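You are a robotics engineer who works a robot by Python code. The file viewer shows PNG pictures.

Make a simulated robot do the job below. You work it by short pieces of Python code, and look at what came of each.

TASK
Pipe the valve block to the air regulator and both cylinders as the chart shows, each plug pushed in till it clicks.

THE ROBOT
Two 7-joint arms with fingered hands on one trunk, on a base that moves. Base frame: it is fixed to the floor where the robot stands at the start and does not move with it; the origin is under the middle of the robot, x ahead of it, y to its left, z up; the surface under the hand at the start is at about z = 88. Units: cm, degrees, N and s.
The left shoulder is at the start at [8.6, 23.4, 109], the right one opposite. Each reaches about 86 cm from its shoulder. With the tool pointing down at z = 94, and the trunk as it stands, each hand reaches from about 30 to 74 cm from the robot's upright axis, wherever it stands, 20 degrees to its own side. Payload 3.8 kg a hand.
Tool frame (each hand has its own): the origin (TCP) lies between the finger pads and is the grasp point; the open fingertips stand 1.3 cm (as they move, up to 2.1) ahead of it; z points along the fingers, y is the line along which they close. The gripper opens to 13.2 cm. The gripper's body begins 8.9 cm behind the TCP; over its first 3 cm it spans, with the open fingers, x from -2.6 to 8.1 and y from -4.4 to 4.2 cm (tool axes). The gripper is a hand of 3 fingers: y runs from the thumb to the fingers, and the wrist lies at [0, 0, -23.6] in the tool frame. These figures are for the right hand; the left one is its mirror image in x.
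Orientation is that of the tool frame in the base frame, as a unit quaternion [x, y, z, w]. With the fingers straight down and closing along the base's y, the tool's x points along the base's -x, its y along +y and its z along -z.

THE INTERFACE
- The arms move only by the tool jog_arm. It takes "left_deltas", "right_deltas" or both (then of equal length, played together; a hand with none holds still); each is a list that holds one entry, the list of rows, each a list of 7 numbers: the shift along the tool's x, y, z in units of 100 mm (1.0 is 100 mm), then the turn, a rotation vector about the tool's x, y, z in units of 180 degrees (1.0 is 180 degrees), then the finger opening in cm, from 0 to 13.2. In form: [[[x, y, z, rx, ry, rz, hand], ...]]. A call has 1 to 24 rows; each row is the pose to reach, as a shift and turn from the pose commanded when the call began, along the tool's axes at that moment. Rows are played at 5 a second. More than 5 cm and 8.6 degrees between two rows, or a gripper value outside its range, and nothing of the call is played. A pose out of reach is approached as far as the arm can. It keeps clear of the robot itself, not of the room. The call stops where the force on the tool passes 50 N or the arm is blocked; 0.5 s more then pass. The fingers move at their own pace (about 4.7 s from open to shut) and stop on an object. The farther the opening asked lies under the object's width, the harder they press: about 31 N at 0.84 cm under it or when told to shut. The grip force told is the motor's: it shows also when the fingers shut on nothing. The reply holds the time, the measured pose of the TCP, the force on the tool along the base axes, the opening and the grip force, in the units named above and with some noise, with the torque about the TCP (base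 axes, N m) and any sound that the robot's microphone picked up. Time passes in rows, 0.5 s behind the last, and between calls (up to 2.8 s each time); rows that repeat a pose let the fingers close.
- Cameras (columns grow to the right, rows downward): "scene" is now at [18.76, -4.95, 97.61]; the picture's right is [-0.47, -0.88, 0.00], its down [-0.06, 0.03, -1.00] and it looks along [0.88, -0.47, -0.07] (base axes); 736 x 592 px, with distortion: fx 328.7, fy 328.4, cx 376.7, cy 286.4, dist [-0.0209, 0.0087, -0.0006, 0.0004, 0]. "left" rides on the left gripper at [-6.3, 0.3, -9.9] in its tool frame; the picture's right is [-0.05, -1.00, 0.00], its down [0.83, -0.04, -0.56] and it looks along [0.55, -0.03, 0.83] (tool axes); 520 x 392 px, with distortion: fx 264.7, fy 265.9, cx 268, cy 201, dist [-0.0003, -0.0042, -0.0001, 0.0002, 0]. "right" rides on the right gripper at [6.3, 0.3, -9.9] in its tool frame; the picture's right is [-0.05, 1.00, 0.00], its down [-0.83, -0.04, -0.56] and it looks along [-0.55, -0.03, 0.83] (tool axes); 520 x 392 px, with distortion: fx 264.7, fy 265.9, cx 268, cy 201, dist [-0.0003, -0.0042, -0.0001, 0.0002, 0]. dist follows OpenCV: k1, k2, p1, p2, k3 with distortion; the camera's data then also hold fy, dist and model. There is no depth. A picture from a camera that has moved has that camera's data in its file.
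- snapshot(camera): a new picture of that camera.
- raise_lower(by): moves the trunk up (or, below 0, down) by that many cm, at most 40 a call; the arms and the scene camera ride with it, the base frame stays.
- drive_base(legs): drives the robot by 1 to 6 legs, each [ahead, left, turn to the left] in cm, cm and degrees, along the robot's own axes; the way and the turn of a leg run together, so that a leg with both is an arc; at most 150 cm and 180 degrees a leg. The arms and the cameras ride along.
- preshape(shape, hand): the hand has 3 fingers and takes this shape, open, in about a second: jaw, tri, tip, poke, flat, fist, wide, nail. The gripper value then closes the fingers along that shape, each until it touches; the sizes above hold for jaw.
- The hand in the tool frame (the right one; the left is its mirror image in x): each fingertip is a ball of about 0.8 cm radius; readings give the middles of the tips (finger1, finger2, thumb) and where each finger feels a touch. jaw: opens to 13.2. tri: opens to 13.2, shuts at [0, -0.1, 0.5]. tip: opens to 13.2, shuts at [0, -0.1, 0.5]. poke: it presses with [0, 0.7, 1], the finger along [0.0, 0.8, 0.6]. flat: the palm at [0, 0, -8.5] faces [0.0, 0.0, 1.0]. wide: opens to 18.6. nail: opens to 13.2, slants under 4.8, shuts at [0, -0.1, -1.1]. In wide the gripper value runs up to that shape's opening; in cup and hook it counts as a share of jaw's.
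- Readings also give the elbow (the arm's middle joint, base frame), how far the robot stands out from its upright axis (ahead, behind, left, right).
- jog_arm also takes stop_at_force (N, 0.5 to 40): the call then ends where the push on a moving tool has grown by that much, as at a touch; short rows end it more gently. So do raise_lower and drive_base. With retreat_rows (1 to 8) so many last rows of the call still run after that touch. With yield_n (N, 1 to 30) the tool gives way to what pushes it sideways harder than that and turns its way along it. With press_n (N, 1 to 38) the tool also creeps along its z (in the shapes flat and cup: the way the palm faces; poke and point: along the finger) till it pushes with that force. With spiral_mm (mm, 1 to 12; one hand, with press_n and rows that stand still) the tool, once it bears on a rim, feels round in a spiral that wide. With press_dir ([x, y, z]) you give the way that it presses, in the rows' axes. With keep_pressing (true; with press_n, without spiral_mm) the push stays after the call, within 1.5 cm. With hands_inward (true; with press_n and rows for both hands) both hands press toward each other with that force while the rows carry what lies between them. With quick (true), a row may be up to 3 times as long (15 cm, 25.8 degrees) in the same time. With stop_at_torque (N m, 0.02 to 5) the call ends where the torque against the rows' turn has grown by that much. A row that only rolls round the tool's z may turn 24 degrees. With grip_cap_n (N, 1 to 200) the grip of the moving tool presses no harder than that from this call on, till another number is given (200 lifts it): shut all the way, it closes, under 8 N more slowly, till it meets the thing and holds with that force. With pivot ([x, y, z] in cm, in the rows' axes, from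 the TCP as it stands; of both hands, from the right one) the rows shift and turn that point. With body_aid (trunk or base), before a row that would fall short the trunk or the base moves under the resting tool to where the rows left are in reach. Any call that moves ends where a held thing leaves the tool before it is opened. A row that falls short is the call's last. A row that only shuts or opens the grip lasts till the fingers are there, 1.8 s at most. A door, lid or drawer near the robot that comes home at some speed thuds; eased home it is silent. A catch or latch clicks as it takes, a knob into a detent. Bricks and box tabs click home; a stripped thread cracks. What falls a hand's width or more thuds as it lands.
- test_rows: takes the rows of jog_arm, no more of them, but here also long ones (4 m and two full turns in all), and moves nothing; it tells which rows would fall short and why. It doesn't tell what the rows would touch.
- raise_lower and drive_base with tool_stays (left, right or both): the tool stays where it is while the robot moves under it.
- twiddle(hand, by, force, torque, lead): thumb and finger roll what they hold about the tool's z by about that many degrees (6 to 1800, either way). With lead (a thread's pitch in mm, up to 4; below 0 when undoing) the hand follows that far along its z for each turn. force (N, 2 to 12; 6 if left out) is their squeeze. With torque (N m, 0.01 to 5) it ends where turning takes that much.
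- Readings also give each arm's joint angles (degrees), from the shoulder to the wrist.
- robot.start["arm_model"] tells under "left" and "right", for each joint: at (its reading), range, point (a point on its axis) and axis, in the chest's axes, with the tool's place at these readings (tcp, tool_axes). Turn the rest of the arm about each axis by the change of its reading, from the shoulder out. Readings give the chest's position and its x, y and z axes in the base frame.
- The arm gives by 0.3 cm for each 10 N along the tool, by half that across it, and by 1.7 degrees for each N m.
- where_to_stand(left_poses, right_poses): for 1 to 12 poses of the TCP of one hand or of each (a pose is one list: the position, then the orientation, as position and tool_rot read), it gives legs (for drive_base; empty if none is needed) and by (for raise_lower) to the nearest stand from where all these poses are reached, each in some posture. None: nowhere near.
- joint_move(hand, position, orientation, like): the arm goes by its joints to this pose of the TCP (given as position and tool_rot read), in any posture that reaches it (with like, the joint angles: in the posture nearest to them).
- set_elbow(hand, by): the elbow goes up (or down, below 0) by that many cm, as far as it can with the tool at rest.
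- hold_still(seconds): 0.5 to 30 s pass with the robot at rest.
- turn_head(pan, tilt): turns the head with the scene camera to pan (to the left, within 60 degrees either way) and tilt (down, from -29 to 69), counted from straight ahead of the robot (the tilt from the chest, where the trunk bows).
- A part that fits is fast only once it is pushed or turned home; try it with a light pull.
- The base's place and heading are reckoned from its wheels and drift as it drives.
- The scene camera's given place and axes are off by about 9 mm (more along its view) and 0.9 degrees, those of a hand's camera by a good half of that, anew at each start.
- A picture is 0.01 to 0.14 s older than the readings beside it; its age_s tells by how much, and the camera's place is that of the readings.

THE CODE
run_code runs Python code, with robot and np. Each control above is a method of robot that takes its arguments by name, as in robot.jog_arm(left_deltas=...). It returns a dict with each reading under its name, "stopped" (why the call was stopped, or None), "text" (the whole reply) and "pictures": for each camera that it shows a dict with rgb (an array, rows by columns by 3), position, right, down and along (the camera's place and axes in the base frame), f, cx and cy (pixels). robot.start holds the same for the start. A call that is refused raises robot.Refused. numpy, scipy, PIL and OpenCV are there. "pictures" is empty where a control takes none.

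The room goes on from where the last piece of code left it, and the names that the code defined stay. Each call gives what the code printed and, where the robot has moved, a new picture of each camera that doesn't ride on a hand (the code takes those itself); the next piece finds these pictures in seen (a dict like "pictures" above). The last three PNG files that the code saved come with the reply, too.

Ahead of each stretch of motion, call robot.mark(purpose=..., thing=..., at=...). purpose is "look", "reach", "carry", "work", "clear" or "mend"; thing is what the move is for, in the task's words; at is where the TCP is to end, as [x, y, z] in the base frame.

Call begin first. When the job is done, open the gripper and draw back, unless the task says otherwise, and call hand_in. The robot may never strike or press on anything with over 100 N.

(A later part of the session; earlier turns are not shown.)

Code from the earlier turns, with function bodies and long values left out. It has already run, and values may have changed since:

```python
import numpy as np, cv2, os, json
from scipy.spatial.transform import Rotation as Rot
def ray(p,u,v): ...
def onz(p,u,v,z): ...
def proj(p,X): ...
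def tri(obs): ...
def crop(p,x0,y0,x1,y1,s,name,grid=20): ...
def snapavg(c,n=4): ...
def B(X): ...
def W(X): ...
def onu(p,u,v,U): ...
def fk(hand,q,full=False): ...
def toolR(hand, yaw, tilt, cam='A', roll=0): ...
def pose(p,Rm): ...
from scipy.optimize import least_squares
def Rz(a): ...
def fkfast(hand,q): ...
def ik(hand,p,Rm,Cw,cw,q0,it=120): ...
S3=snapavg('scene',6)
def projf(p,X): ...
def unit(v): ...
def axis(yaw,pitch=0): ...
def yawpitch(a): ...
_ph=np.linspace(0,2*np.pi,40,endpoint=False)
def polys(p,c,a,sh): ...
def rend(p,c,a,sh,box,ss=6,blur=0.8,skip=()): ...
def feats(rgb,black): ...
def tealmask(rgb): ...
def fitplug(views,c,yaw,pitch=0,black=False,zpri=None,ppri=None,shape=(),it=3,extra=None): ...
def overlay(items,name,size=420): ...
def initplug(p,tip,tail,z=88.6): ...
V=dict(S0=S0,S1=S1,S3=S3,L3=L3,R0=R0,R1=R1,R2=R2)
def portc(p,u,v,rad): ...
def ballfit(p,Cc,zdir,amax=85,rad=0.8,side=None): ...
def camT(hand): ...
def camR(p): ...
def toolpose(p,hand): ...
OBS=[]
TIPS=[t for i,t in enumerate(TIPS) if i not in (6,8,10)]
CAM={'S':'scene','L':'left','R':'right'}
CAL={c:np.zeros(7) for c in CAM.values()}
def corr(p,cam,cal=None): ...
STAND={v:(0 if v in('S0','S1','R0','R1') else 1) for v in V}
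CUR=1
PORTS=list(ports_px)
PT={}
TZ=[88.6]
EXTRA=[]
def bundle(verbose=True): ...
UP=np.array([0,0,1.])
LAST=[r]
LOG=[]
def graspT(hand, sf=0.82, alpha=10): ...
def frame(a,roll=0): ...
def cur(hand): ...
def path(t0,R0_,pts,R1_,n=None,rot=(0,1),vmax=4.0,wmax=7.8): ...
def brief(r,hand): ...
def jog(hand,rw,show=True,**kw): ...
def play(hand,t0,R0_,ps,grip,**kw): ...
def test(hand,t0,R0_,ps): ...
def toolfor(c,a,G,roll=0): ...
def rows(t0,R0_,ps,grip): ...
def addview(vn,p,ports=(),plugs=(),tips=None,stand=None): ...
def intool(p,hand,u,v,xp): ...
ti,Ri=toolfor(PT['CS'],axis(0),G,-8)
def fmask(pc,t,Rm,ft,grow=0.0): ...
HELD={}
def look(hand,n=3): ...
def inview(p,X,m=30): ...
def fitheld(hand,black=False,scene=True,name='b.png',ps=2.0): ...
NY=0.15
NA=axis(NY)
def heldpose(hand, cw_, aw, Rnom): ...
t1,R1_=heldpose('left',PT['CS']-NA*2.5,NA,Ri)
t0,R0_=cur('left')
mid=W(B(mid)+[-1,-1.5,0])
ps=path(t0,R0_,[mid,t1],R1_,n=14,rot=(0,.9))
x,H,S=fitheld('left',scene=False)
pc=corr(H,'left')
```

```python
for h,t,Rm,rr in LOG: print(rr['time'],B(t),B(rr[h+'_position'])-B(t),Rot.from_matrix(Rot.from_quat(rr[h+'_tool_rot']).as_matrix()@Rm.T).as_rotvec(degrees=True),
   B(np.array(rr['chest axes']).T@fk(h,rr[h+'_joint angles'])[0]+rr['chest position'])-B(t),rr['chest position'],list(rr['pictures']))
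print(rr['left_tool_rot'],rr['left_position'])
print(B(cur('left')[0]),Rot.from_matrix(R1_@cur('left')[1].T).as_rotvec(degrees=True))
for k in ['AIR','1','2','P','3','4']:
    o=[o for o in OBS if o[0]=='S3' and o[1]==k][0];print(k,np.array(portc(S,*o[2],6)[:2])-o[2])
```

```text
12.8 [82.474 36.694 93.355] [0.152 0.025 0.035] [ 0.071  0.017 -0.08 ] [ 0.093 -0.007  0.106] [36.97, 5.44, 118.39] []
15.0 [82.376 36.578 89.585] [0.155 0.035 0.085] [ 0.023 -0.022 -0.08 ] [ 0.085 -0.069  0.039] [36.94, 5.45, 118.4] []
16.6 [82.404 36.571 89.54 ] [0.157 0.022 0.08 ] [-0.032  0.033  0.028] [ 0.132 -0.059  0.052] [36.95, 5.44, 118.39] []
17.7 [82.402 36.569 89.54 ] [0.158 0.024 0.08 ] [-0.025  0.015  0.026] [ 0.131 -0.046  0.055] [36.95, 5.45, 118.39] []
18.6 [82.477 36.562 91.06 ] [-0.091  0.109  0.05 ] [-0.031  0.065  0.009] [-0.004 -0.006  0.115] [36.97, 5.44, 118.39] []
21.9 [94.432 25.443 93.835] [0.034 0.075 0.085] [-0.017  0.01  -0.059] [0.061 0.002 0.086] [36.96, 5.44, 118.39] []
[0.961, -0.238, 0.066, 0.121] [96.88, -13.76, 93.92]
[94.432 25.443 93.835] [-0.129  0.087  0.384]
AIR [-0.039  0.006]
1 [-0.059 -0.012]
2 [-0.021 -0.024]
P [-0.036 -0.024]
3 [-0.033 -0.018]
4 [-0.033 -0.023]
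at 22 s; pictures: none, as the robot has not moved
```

```python
def bundle(verbose=True):
    names=sorted({o[1] for o in OBS});stands=sorted(set(STAND.values())-{CUR});vns=sorted(V);
    x0=np.r_[CAL['scene'],CAL['left'],CAL['right'],TZ,np.zeros(3*len(stands)+6*len(vns)),np.concatenate([PT[n] for n in names])];k1=25+3*len(stands);k0=k1+6*len(vns)
    byv={}
    for vn,n,uv,s in OBS: byv.setdefault(vn,[]).append((names.index(n),uv,s))
    byv={k:(np.array([a[0] for a in v]),np.array([a[1] for a in v]),np.array([a[2] for a in v])) for k,v in byv.items()}
    ip=[i for i,n in enumerate(names) if n in PORTS];il=[i for i,n in enumerate(names) if n not in PORTS and not n.startswith('f')]
    def res(x,show=False):
        cal=dict(scene=x[:7],left=x[7:14],right=x[14:21]);X=x[k0:].reshape(-1,3);dv=x[k1:k0].reshape(-1,6);out=[(dv/[.05,.05,.05,.04,.04,.04]).ravel()]
        pc={vn:corr(V[vn],0,cal[CAM[vn[0]]]+np.r_[dv[i],0]) for i,vn in enumerate(vns)}
        for vn,(ii,uv,s) in byv.items():
            Y=X[ii]
            if STAND[vn]!=CUR: o=x[25+3*stands.index(STAND[vn]):][:3];Y=(Y-[80,-20,0])@Rz(o[2]).T+[80+o[0],-20+o[1],0]
            e=projf(pc[vn],Y)-uv;out.append((e/s[:,None]).ravel())
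            if show: print(vn,'rms',np.sqrt((e**2).mean()).round(2),B(camR(V[vn]).T@dv[vns.index(vn),:3]).round(2),end=' | ')
        for vn,Y,uv in TIPS:
            e=projf(pc[vn] if vn[0]=='S' else corr(V[vn],0,cal[CAM[vn[0]]]),Y)[0]-uv;out.append(e/(1.0 if vn[0]=='S' else 1.5))
        for c in cal: out.append(cal[c]/(np.array([.6,.6,.9,.7,.7,.7,.3])*(1 if c=='scene' else np.r_[[.6]*6,1])))
        Bp=B(X[ip]);out+=[(X[il,2]-x[21])/.02,(X[ip,2]-x[22])/.01,(Bp[:,0]-x[23]-np.radians(x[24])*(Bp[:,1]-10))/.02]
        for f in EXTRA: out.append(np.atleast_1d(f(x,dict(zip(names,X)))))
        return np.concatenate(out)
    s=least_squares(res,x0,loss='soft_l1',f_scale=2);x=s.x
    for i,c in enumerate(['scene','left','right']): CAL[c]=x[7*i:7*i+7]
    PT.update(zip(names,x[k0:].reshape(-1,3)));TZ[:]=x[21:25]
    if verbose:
        res(x,True);sd=np.sqrt(np.diag(np.linalg.inv(s.jac.T@s.jac)));print()
        for i,c in enumerate(CAL): print(c,CAL[c],sd[7*i:7*i+7].round(2))
        print('plug z, port z, face u, face yaw',x[21:25],sd[21:25],'odo',x[25:k1])
        print({n:B(PT[n]).round(2).tolist() for n in PORTS})
bundle()
def seeport(H,hand,k):
    pc=corr(H,hand);u,v=projf(pc,PT[k])[0];dep=(PT[k]-pc['position'])@pc['along'];uu,vv,rr=portc(H,u,v,int(.42*pc['f']/dep+3))
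    o,d=ray(pc,uu,vv);X=o+d*((PT[k]-o)@d);print('port',k,'px',round(uu,1),round(vv,1),'r',round(rr,1),'seen at',B(X),'off',B(X-PT[k]));return X
x,H,S=fitheld('left',scene=False);X=seeport(H,'left','CS')
t0,R0_=cur('left');t1,R1_=heldpose('left',X-NA*1.7,NA,R0_)
ps=path(t0,R0_,[t1],R1_,n=3)+[(t1+NA*d,R1_) for d in (.25,.5,.7,.9,1.05,1.05,1.05)]
robot.mark(purpose="work",thing="push the blue plug into COLLET SHUT",at=(t1+NA*1.7).tolist())
r=play('left',t0,R0_,ps,0.0,stop_at_force=4)
x,H,S=fitheld('left',scene=False);crop(H,220,150,330,270,8,'a.png');print('gap to face',(X-x[:3])@NA)
```

```text
S0 rms 0.03 [-0.01  0.01 -0.01] | S1 rms 0.17 [0.   0.02 0.01] | S3 rms 0.05 [ 0.02 -0.03 -0.  ] | R1 rms 0.09 [-0.04  0.03  0.01] | R2 rms 0.06 [-0.03 -0.01 -0.04] | L3 rms 0.11 [-0.01 -0.02 -0.  ] | R0 rms 0.12 [ 0.03 -0.04  0.  ] | L4 rms 0.06 [-0.02 -0.   -0.01] | L8 rms 0.09 [0.05 0.08 0.05] | 
scene [ 0.271 -0.442  1.045  0.646  0.178  1.035  0.022] [0.09 0.07 0.1  0.08 0.11 0.04 0.19]
left [-0.141  0.074  0.429  0.026 -0.106  0.071  0.143] [0.05 0.04 0.07 0.1  0.13 0.11 0.27]
right [-0.069  0.139  0.473 -0.197 -0.379  0.197 -0.094] [0.05 0.05 0.07 0.1  0.12 0.09 0.25]
plug z, port z, face u, face yaw [88.63  93.001 99.174 -0.063] [0.046 0.053 0.066 0.11 ] odo [1.095 0.525 0.271]
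{'AIR': [99.14, 44.72, 93.0], 'CO': [99.15, 33.02, 93.0], 'CS': [99.16, 25.42, 93.0], '1': [99.17, 14.71, 93.0], '2': [99.17, 10.7, 93.0], 'P': [99.18, 6.69, 93.0], '3': [99.19, 2.68, 93.0], '4': [99.19, -1.33, 93.0], 'DO': [99.2, -15.35, 93.0], 'DS': [99.22, -31.38, 93.0]}
held: shoulder [96.514 25.312 92.95 ] yaw,pitch [-0.617 -0.437] in tool [ 1.886 -0.252  1.229] [ 0.98  -0.088  0.178]
port CS px 275.2 242.5 r 6.2 seen at [99.098 25.331 92.943] off [-0.057 -0.09  -0.056]
time: 24.2 | left_wrist_force: [-0.8, 1.3, 0.0] | left_moment: [-0.01, -0.04, 0.01] | left_finger_gap: 0.62 | left_grasp_force: 5.6 | left_fingertips: [[-1.23, 0.98, 0.51], [1.15, 0.88, 0.53], [0.0, -1.31, 0.4]] | left_touch: [[-0.88, 0.47, 0.83], [0.99, 0.31, 0.77], [-0.06, -0.82, 0.77]] | left_joint angles: [87.6, 31.7, -69.2, 56.8, -92.7, 73.1, 128.5] | left_elbow: [81.79, 17.68, 117.17] | left joints allow a turn about the tool's z of: [300.0, -40.0] | stopped in row 9 (left hand): the force on the tool changed by as much as was asked; the commanded pose now lies on the row's line, as far along as the tool got
tcp(bench) [96.071 25.381 93.896]
STOPPED stopped in row 9 (left hand): the force on the tool changed by as much as was asked; the commanded pose now lies on the row's line, as far along as the tool got
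held: shoulder [98.082 25.347 92.999] yaw,pitch [ 2.218 -0.368] in tool [ 1.801 -0.312  1.229] [ 0.977 -0.121  0.177]
gap to face 1.0155506544085393
at 24 s; pictures: scene, b.png, a.png
```

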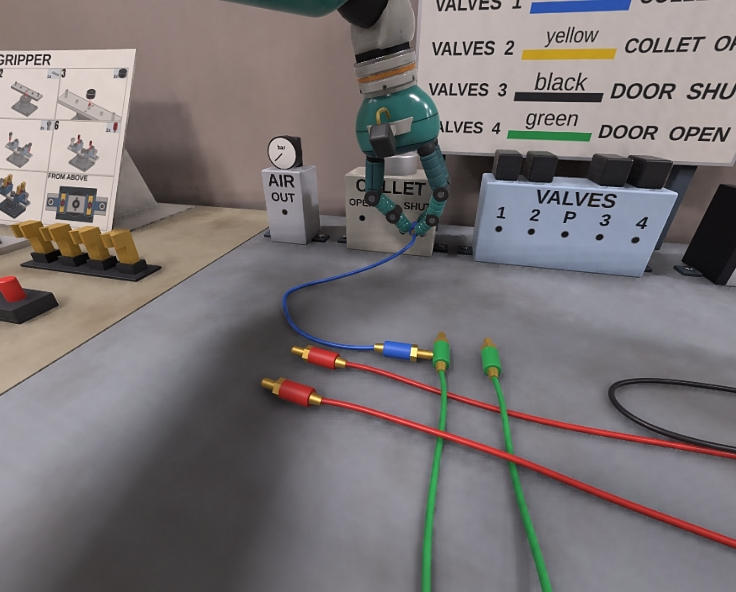

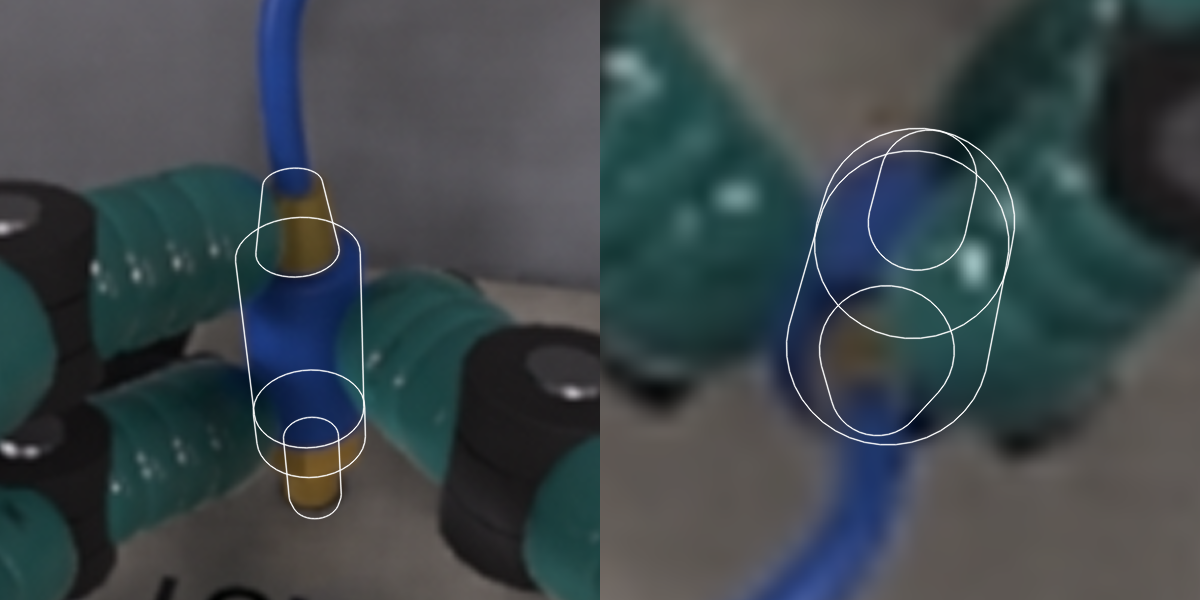

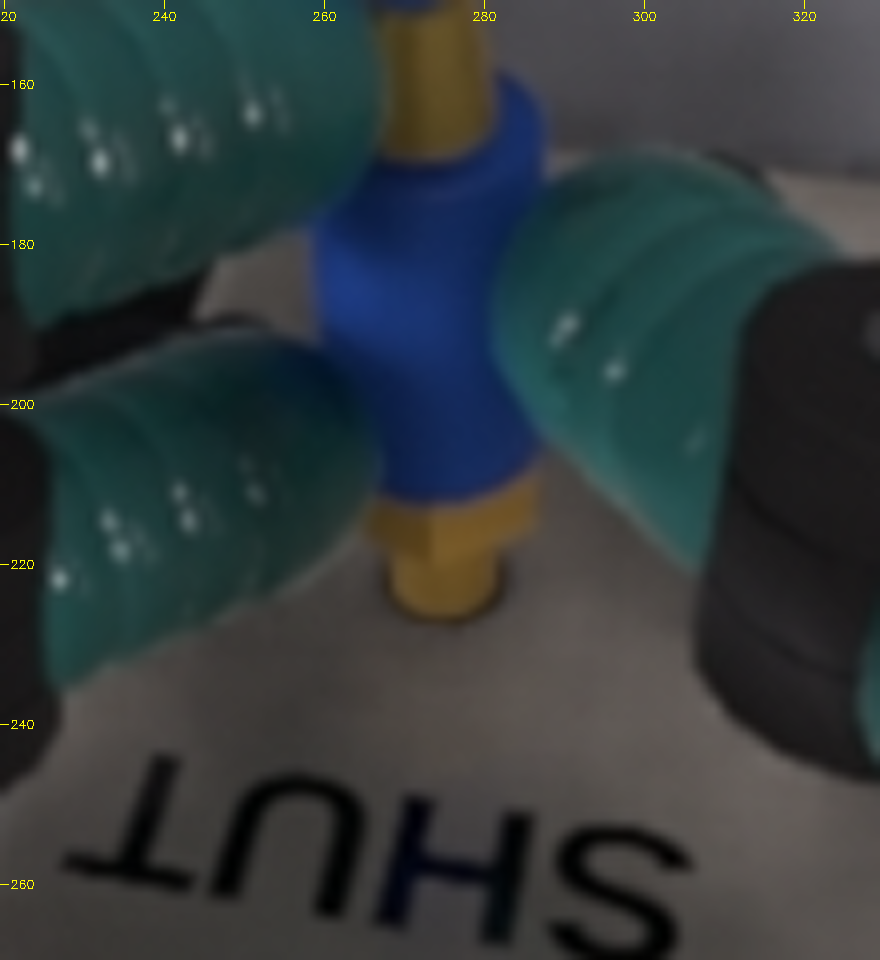

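```python
t0,R0_=cur('left');ps=[(t0+NA*d,R0_) for d in (.15,.3,.45,.55,.55,.55)]
r=play('left',t0,R0_,ps,0.0,stop_at_force=14)
x,H,S=fitheld('left',scene=False);crop(H,220,140,330,260,8,'a.png');print('gap to face',(X-x[:3])@NA)
```

```text
time: 25.6 | left_wrist_force: [-6.7, 3.6, -0.4] | left_mean force: [-5.88, 2.77, 0.61] | left_moment: [0.01, 0.04, -0.04] | left_finger_gap: 0.67 | left_grasp_force: 5.0 | left_fingertips: [[-1.23, 0.98, 0.51], [1.2, 0.79, 0.49], [0.0, -1.31, 0.4]] | left_touch: [[-0.74, 0.59, 0.63], [0.99, 0.3, 0.91], [-0.02, -0.67, 0.82]] | left_joint angles: [88.1, 30.9, -69.0, 54.5, -92.1, 73.6, 127.0] | left_elbow: [81.41, 16.78, 117.42] | left joints allow a turn about the tool's z of: [290.0, -40.0]
tcp(bench) [96.56  25.543 94.296]
held: shoulder [98.383 25.468 93.212] yaw,pitch [ 1.765 -4.9  ] in tool [ 1.587 -0.293  1.378] [ 0.96  -0.129  0.25 ]
gap to face 0.7151718229784615
at 26 s; pictures: scene, b.png, a.png
```

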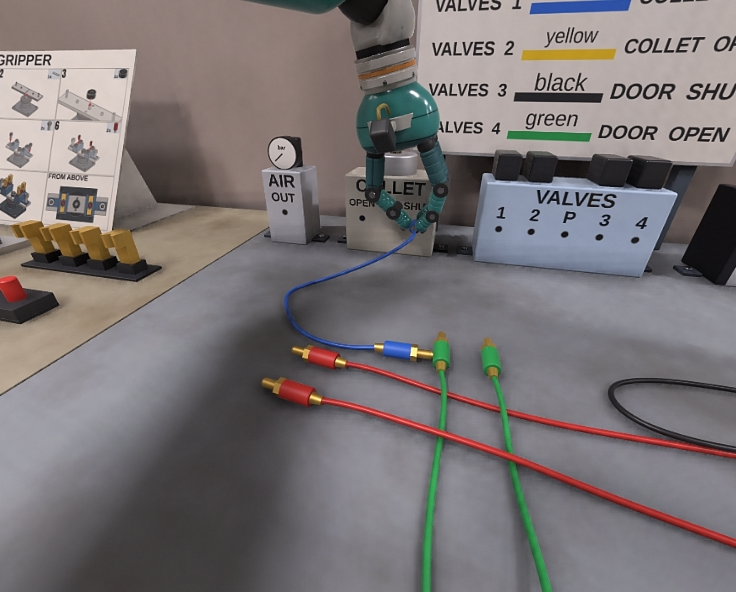

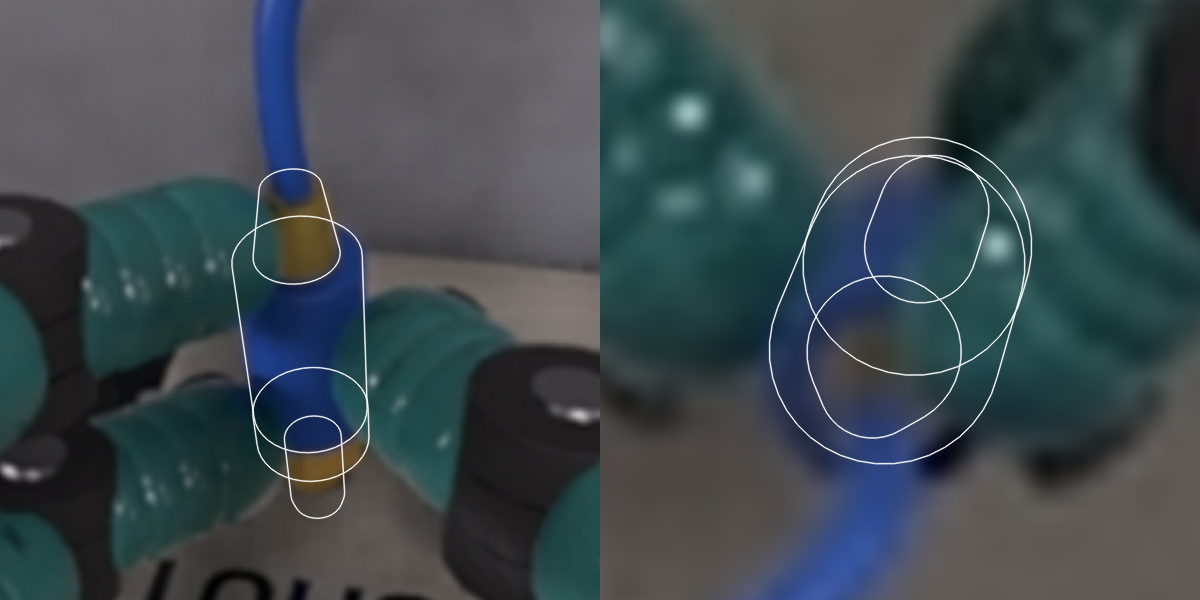

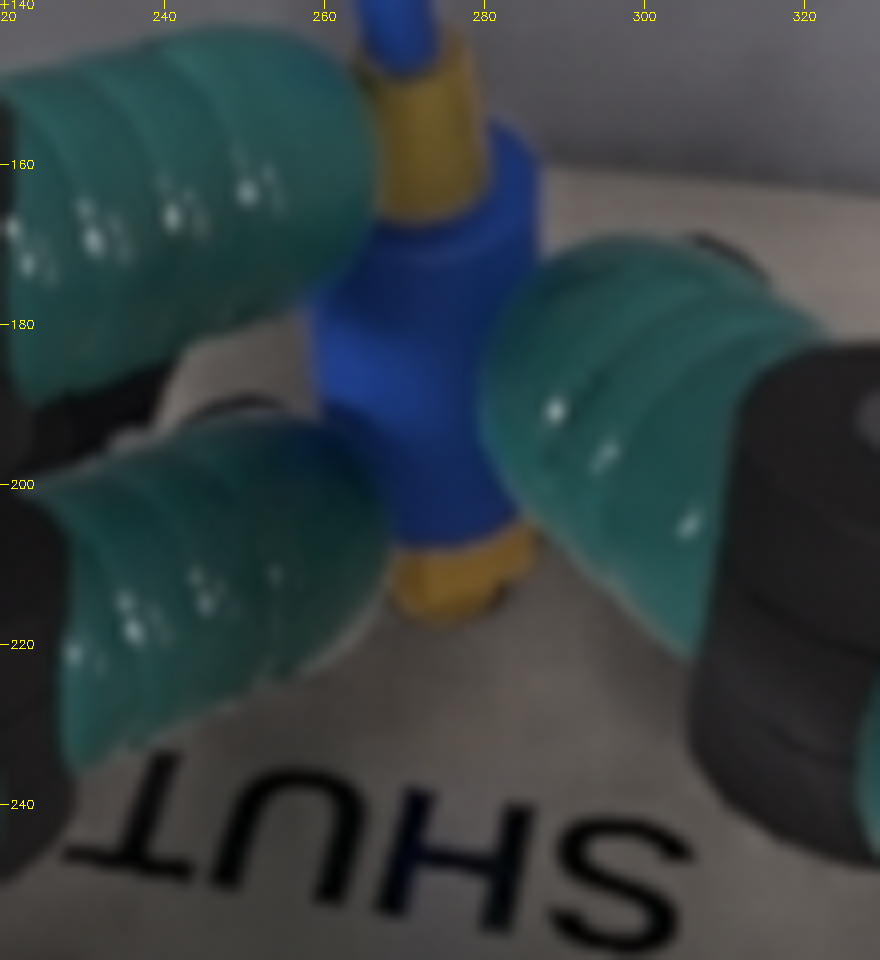

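```python
t0,R0_=cur('left');print(Rot.from_matrix(R0_@LOG[-2][2].T).as_rotvec(degrees=True), B(r['left_position']),B(LOG[-2][3]['left_position']),r['chest position'],r['chest axes'])
t1=t0-UP*.4-NA*.12+W([0,-.1,0]);ps=path(t0,R0_,[t1],R0_,n=2)+[(t1,R0_)]*2
r=play('left',t0,R0_,ps,0.0)
x,H,S=fitheld('left',scene=False);crop(H,220,140,330,260,8,'a.png');print('gap to face',(X-x[:3])@NA)
```

```text
[ 0.137  0.159 -0.037] [96.666 25.514 94.27 ] [96.239 25.494 93.94 ] [36.96, 5.47, 118.36] [[0.9105, -0.3967, -0.1163], [0.3995, 0.9168, 0.0], [0.1066, -0.0465, 0.9932]]
time: 26.5 | left_wrist_force: [-3.1, 2.3, 2.1] | left_mean force: [-2.98, 1.64, 2.07] | left_moment: [0.02, 0.01, -0.02] | left_finger_gap: 0.67 | left_grasp_force: 5.2 | left_fingertips: [[-1.23, 0.98, 0.51], [1.2, 0.79, 0.49], [0.04, -1.2, 0.45]] | left_touch: [[-0.8, 0.65, 0.67], [1.05, 0.36, 0.94], [-0.02, -0.57, 0.74]] | left_joint angles: [87.9, 30.9, -69.1, 54.8, -92.4, 73.2, 127.3] | left_elbow: [81.28, 17.45, 117.18] | left joints allow a turn about the tool's z of: [300.0, -40.0]
tcp(bench) [96.6   25.574 93.924]
held: shoulder [98.465 25.566 92.965] yaw,pitch [ 3.33  -1.378] in tool [ 1.644 -0.334  1.258] [ 0.971 -0.143  0.19 ]
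gap to face 0.6325859248563409
at 27 s; pictures: scene, b.png, a.png
```

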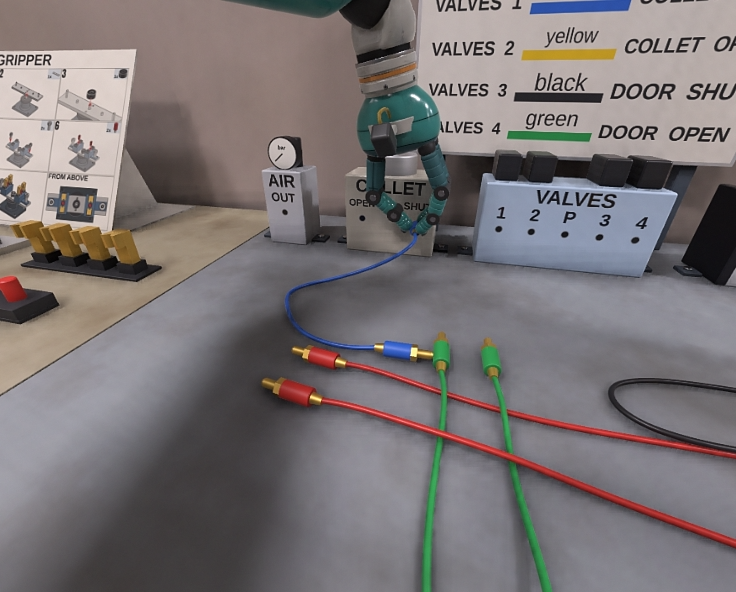

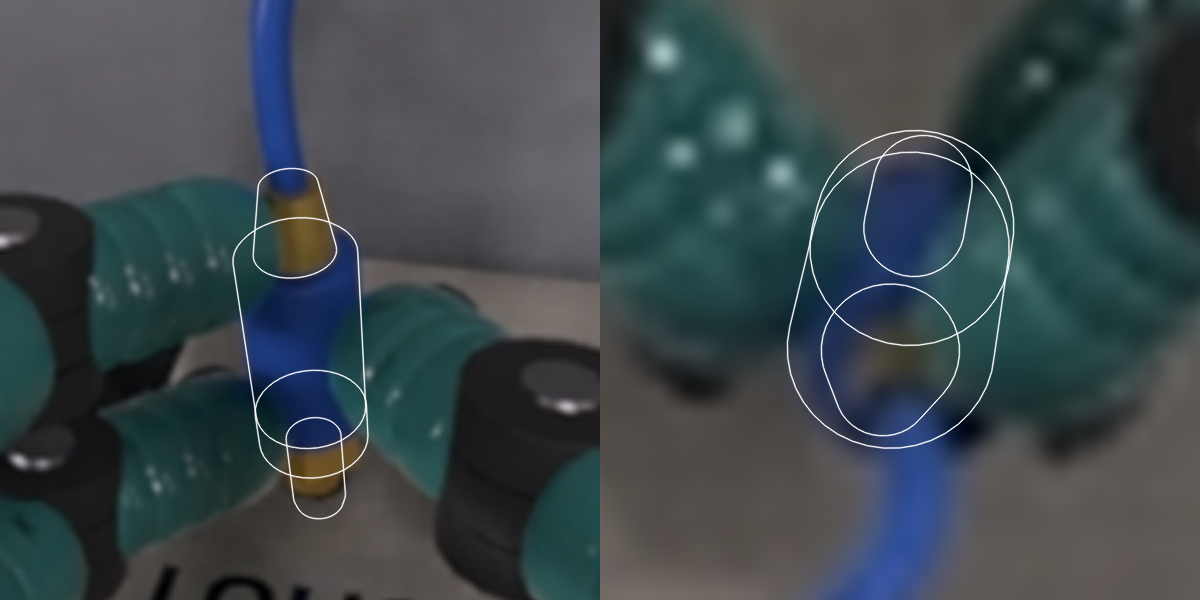

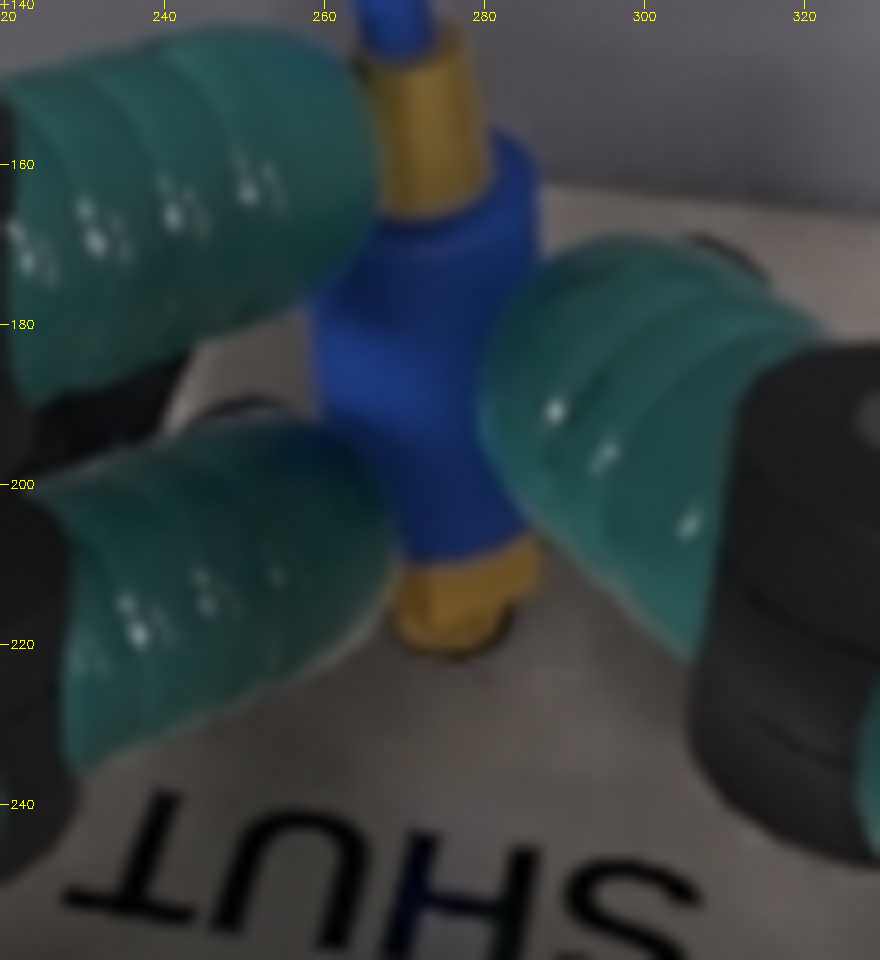

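```python
t0,R0_=cur('left');ps=[(t0+NA*d,R0_) for d in (.15,.3,.45,.6,.72,.84,.92,.92,.92)]
r=play('left',t0,R0_,ps,0.0,stop_at_force=25)
x,H,S=fitheld('left',scene=False);crop(H,220,120,330,240,8,'a.png');print('gap to face',(X-x[:3])@NA)
```

```text
time: 28.5 | left_wrist_force: [-5.4, 4.3, 4.3] | left_mean force: [-5.69, 4.01, 3.56] | left_moment: [0.01, 0.06, 0.08] | left_finger_gap: 0.63 | left_grasp_force: 4.9 | left_fingertips: [[-1.23, 0.98, 0.51], [1.2, 0.79, 0.49], [0.04, -1.22, 0.34]] | left_touch: [[-1.26, 0.47, 0.84], [1.6, 0.59, 0.69], [-0.06, -0.66, 0.78]] | left_joint angles: [88.5, 29.1, -68.9, 50.4, -91.9, 73.4, 124.8] | left_elbow: [80.89, 15.95, 117.41] | left joints allow a turn about the tool's z of: [290.0, -40.0]
tcp(bench) [97.379 25.454 94.01 ]
held: shoulder [98.468 25.472 93.007] yaw,pitch [1.547 2.501] in tool [ 0.872 -0.309  1.155] [ 0.986 -0.099  0.133]
gap to face 0.6299722749775698
at 29 s; pictures: scene, b.png, a.png
```

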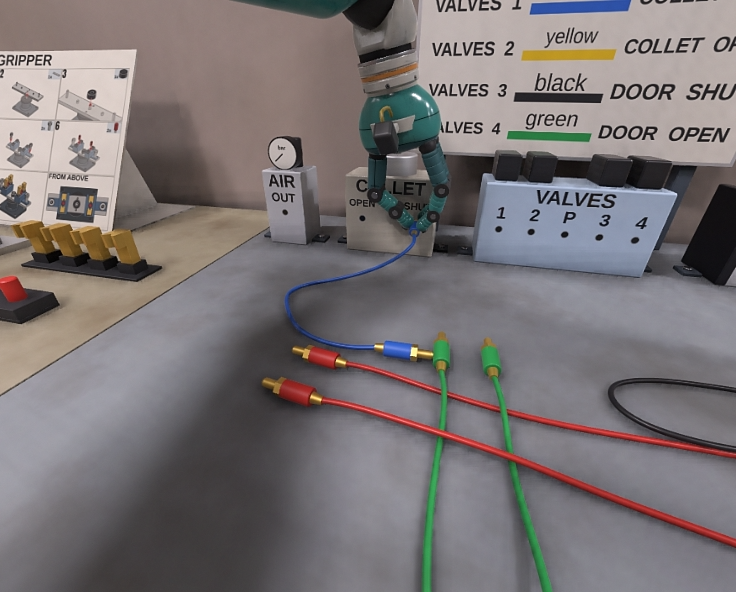

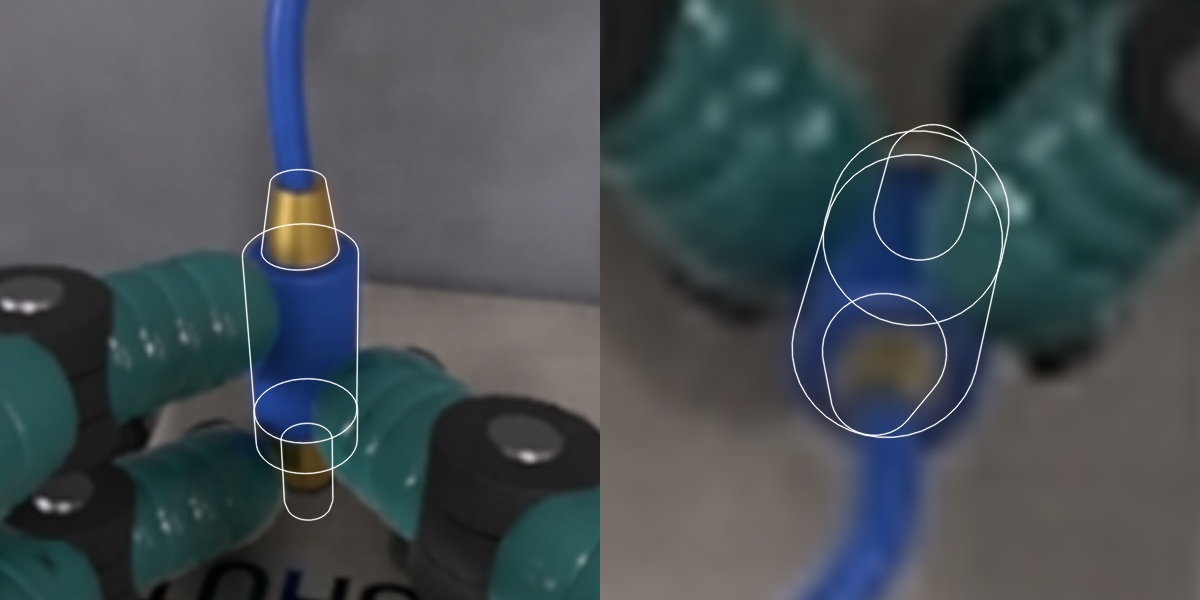

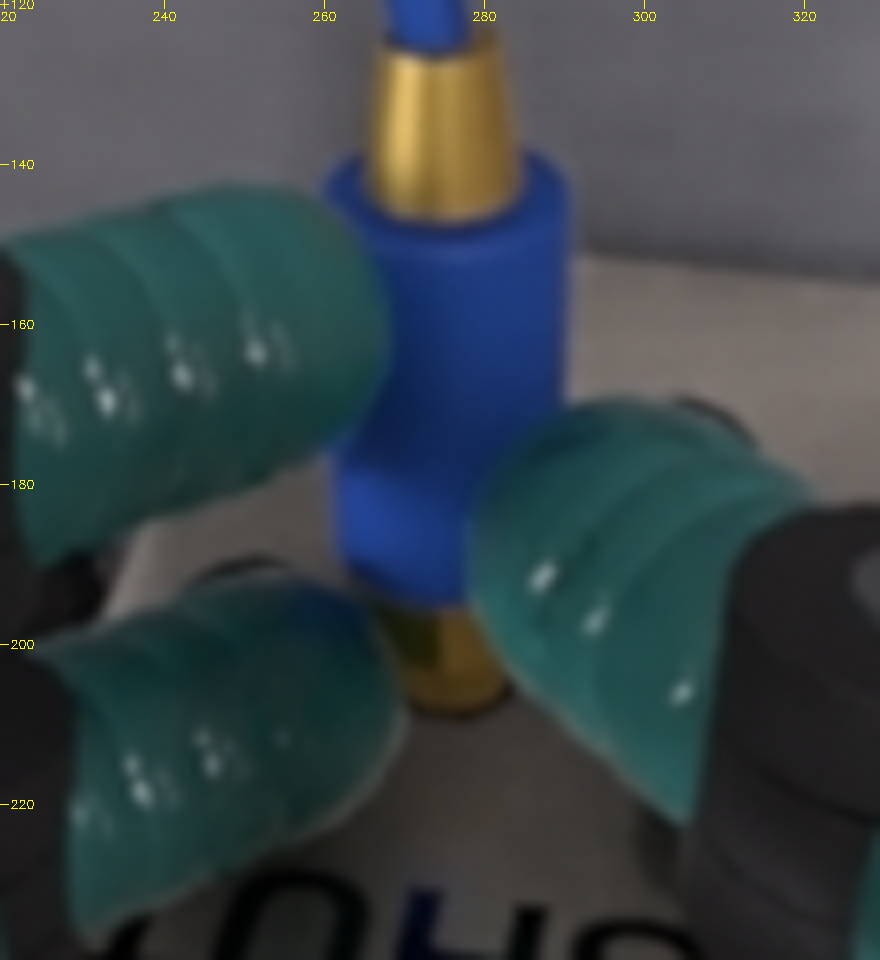

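```python
t0,R0_=cur('left');t1=t0-NA*.22+UP*.08
robot.mark(purpose="mend",thing="blue plug that slid in the fingers: take a firmer grip",at=t1.tolist())
r=play('left',t0,R0_,[((t0+t1)/2,R0_)]+[(t1,R0_)]*4,0.0)
x,H,S=fitheld('left',scene=False);crop(H,220,120,330,240,8,'a.png');print('gap to face',(X-x[:3])@NA)
```

```text
time: 29.6 | left_wrist_force: [-2.5, 2.5, 2.4] | left_mean force: [-2.4, 2.06, 2.58] | left_moment: [0.02, 0.03, 0.02] | left_finger_gap: 0.59 | left_grasp_force: 5.4 | left_fingertips: [[-1.17, 0.86, 0.49], [1.2, 0.79, 0.49], [0.04, -1.22, 0.34]] | left_touch: [[-1.19, 0.38, 0.76], [1.63, 0.63, 0.7], [0.01, -0.66, 0.77]] | left_joint angles: [88.5, 29.5, -68.9, 51.3, -92.1, 73.3, 125.3] | left_elbow: [81.21, 16.38, 117.31] | left joints allow a turn about the tool's z of: [290.0, -40.0]
tcp(bench) [97.334 25.468 94.046]
held: shoulder [98.451 25.483 93.044] yaw,pitch [1.313 2.814] in tool [ 0.898 -0.309  1.162] [ 0.987 -0.095  0.13 ]
gap to face 0.646774568589316
at 30 s; pictures: scene, b.png, a.png
```

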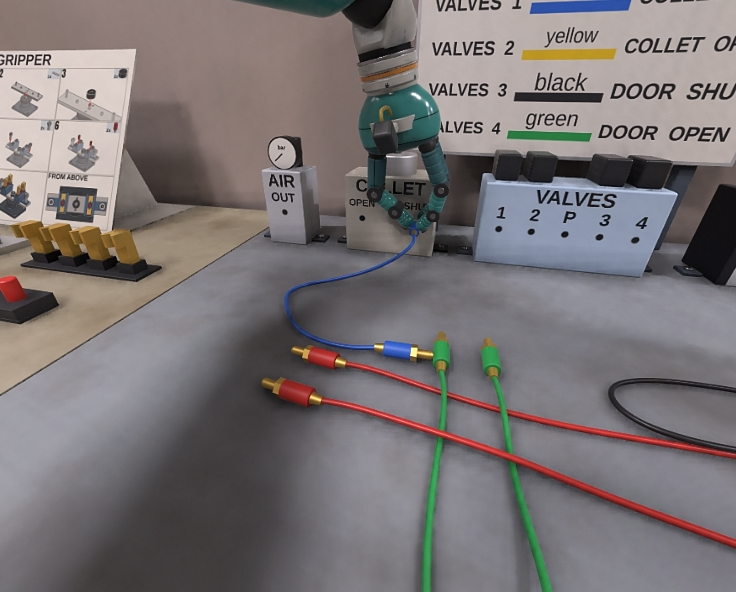

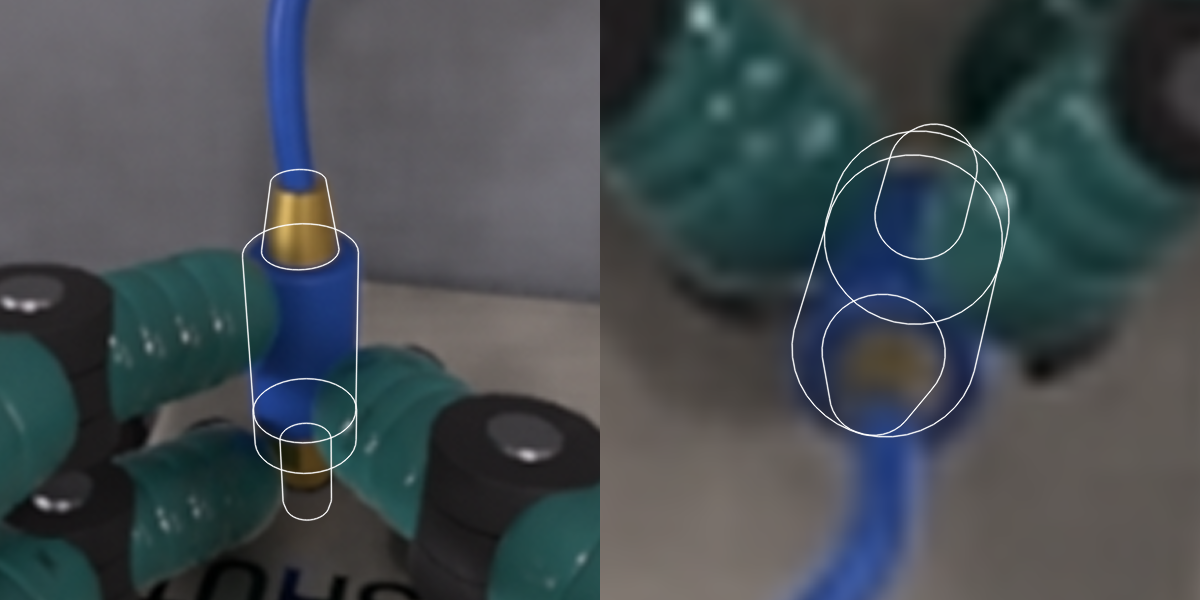

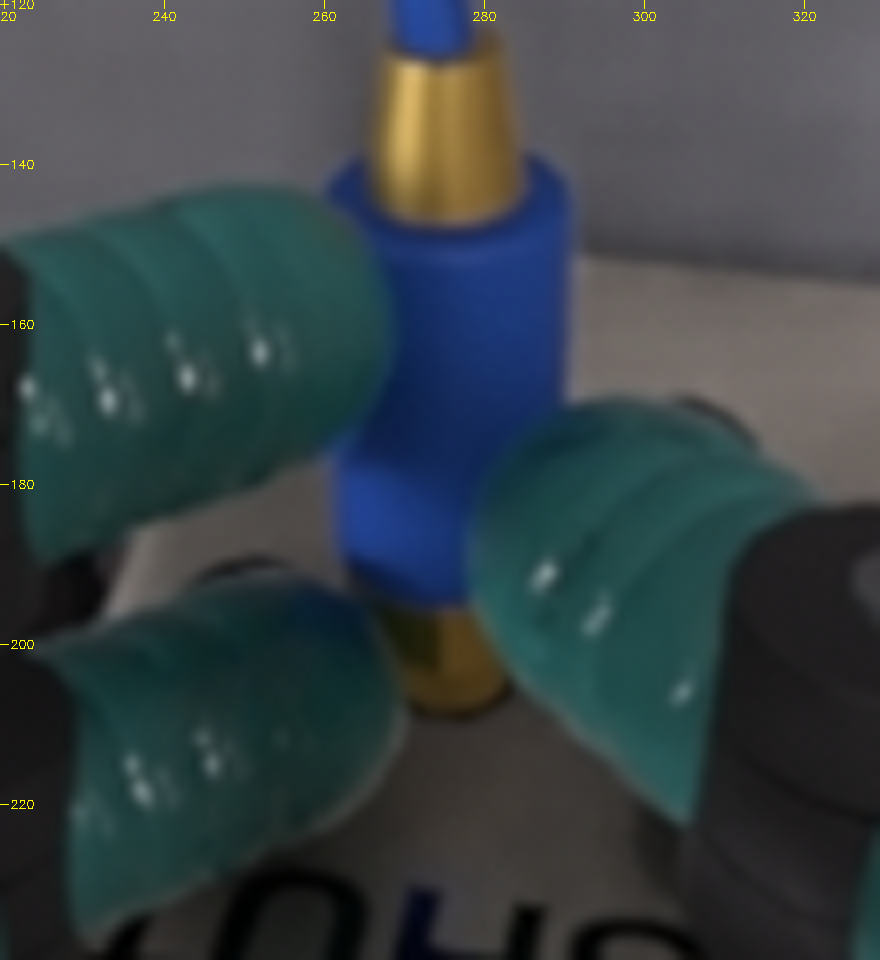

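```python
t0,R0_=cur('left');t1=t0-NA*.17+UP*.05
r=play('left',t0,R0_,[(t1,R0_)]*4,[0.0,2.0,2.0,2.0])
x,H,S=fitheld('left',scene=True,ps=8);crop(H,220,120,330,240,8,'a.png');print('gap to face',(X-x[:3])@NA)
```

```text
time: 31.9 | left_wrist_force: [-0.2, 0.2, 1.1] | left_mean force: [-0.11, 0.09, 0.1] | left_moment: [0.01, 0.0, -0.01] | left_finger_gap: 1.96 | left_grasp_force: 0.0 | left_fingertips: [[-1.22, 1.81, 0.52], [1.24, 1.9, 0.46], [0.03, -1.89, 0.37]] | left_joint angles: [88.2, 29.7, -69.0, 52.1, -92.2, 73.1, 125.7] | left_elbow: [81.35, 16.54, 117.22] | left joints allow a turn about the tool's z of: [290.0, -40.0]
tcp(bench) [97.328 25.408 93.85 ]
held: shoulder [98.771 25.44  92.905] yaw,pitch [1.475 3.405] in tool [ 1.229 -0.338  1.163] [ 0.988 -0.095  0.118]
gap to face 0.3265734687147709
at 32 s; pictures: scene, b.png, a.png
```

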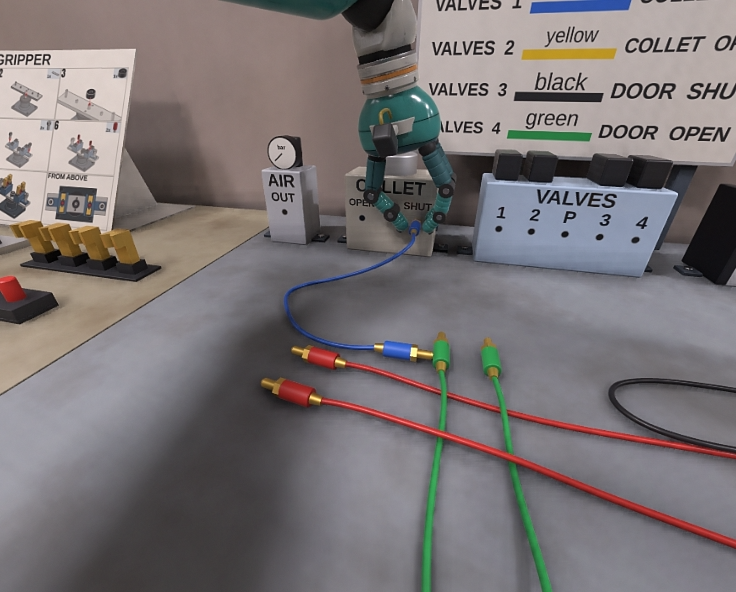

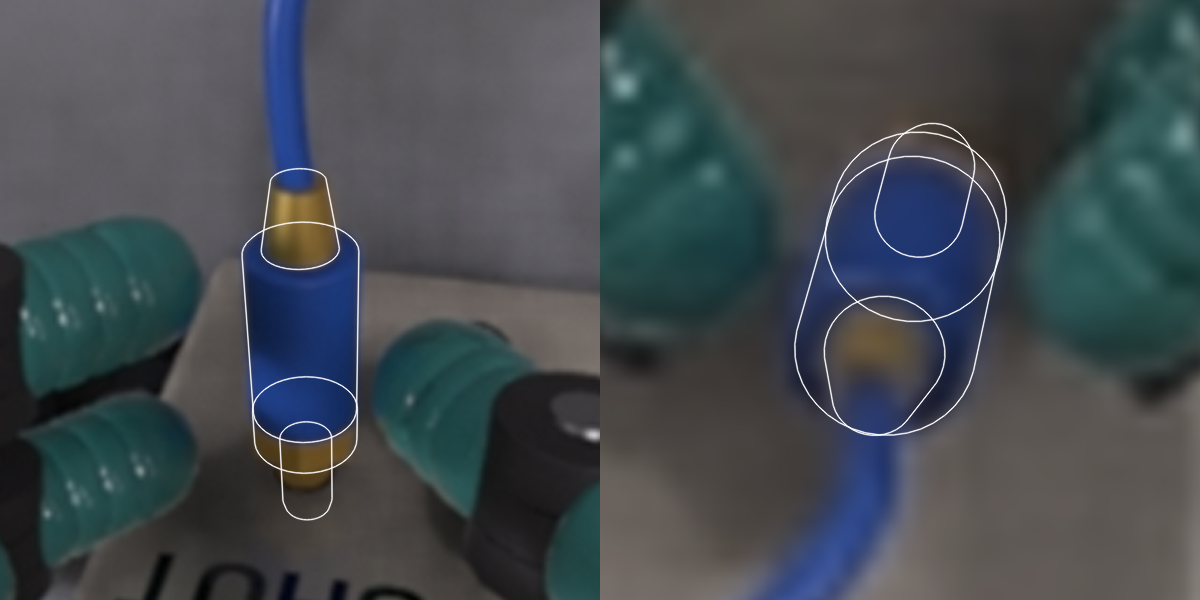

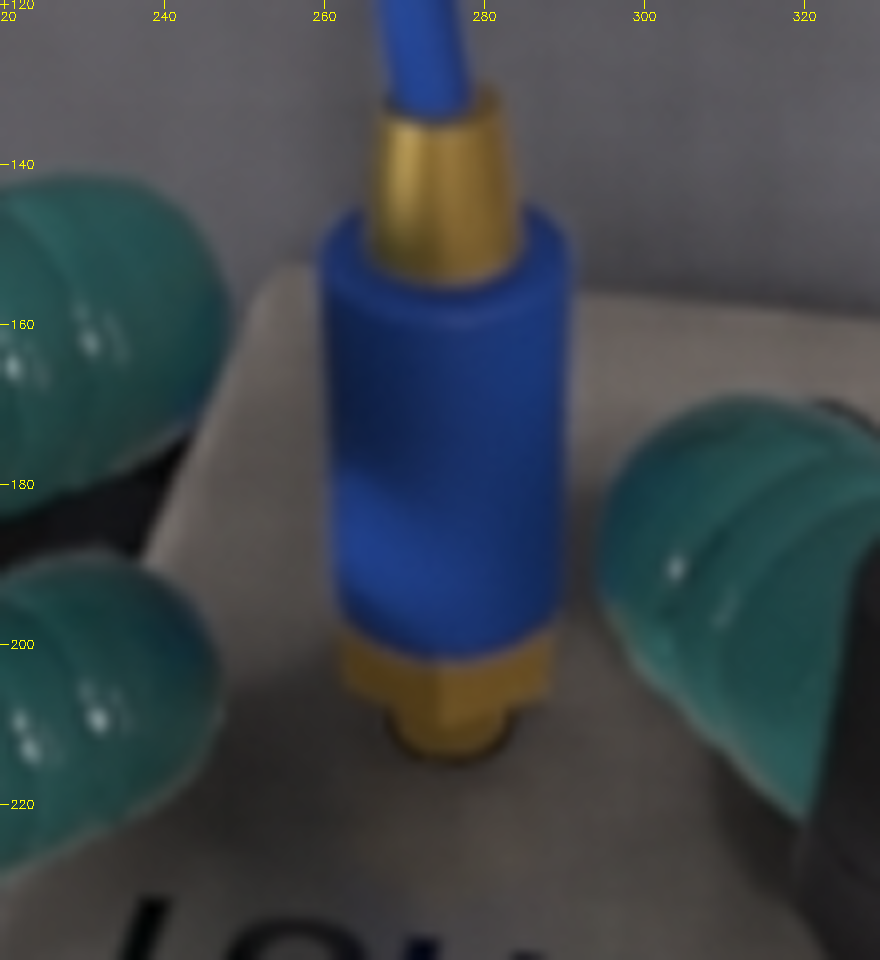

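```python
def deepgrip(hand,sf=.72,z0=.3,tilt=8):
    sg=1 if hand=='left' else -1;a0=unit([sg*np.cos(np.radians(tilt)),-.02,np.sin(np.radians(tilt))])
    return np.array([0,-.05,z0])+a0*(1.18+sf),a0
pc=corr(H,'left');o,d=ray(pc,275.6,209.2);X=o+d*((PT['CS']-o)@d);print(B(X))
HELD['left']=deepgrip('left');t0,R0_=cur('left');t1,R1_=heldpose('left',X-NA*.6-UP*.02,NA,R0_);print(B(t1-t0))
ps=path(t0,R0_,[t1],R1_,n=4);r=play('left',t0,R0_,ps+[ps[-1]]*4,[2.0]*5+[0.2]*3)
x,H,S=fitheld('left',scene=False);crop(H,220,140,330,260,8,'a.png');print('gap to face',(X-x[:3])@NA)
```

```text
[99.211 25.436 93.054]
[-0.66   0.033 -0.516]
time: 34.9 | left_wrist_force: [-0.7, 0.5, 0.2] | left_mean force: [-0.37, 0.38, 0.16] | left_moment: [0.0, -0.04, -0.03] | left_finger_gap: 0.79 | left_grasp_force: 25.1 | left_fingertips: [[-1.19, 1.08, 0.55], [1.12, 1.15, 0.52], [0.05, -1.23, 0.36]] | left_touch: [[-0.86, 0.62, 0.49], [1.1, 0.73, 0.62], [0.02, -0.58, 0.43]] | left_joint angles: [88.2, 28.7, -69.0, 50.2, -91.1, 75.0, 128.1] | left_elbow: [81.16, 16.21, 117.16] | left joints allow a turn about the tool's z of: [300.0, -40.0]
tcp(bench) [96.499 25.513 93.318]
held: shoulder [98.454 25.474 93.028] yaw,pitch [ 3.224 -0.4  ] in tool [ 1.895 -0.056  0.56 ] [ 0.988 -0.075  0.133]
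gap to face 0.7567710875087271
at 35 s; pictures: scene, b.png, a.png
```

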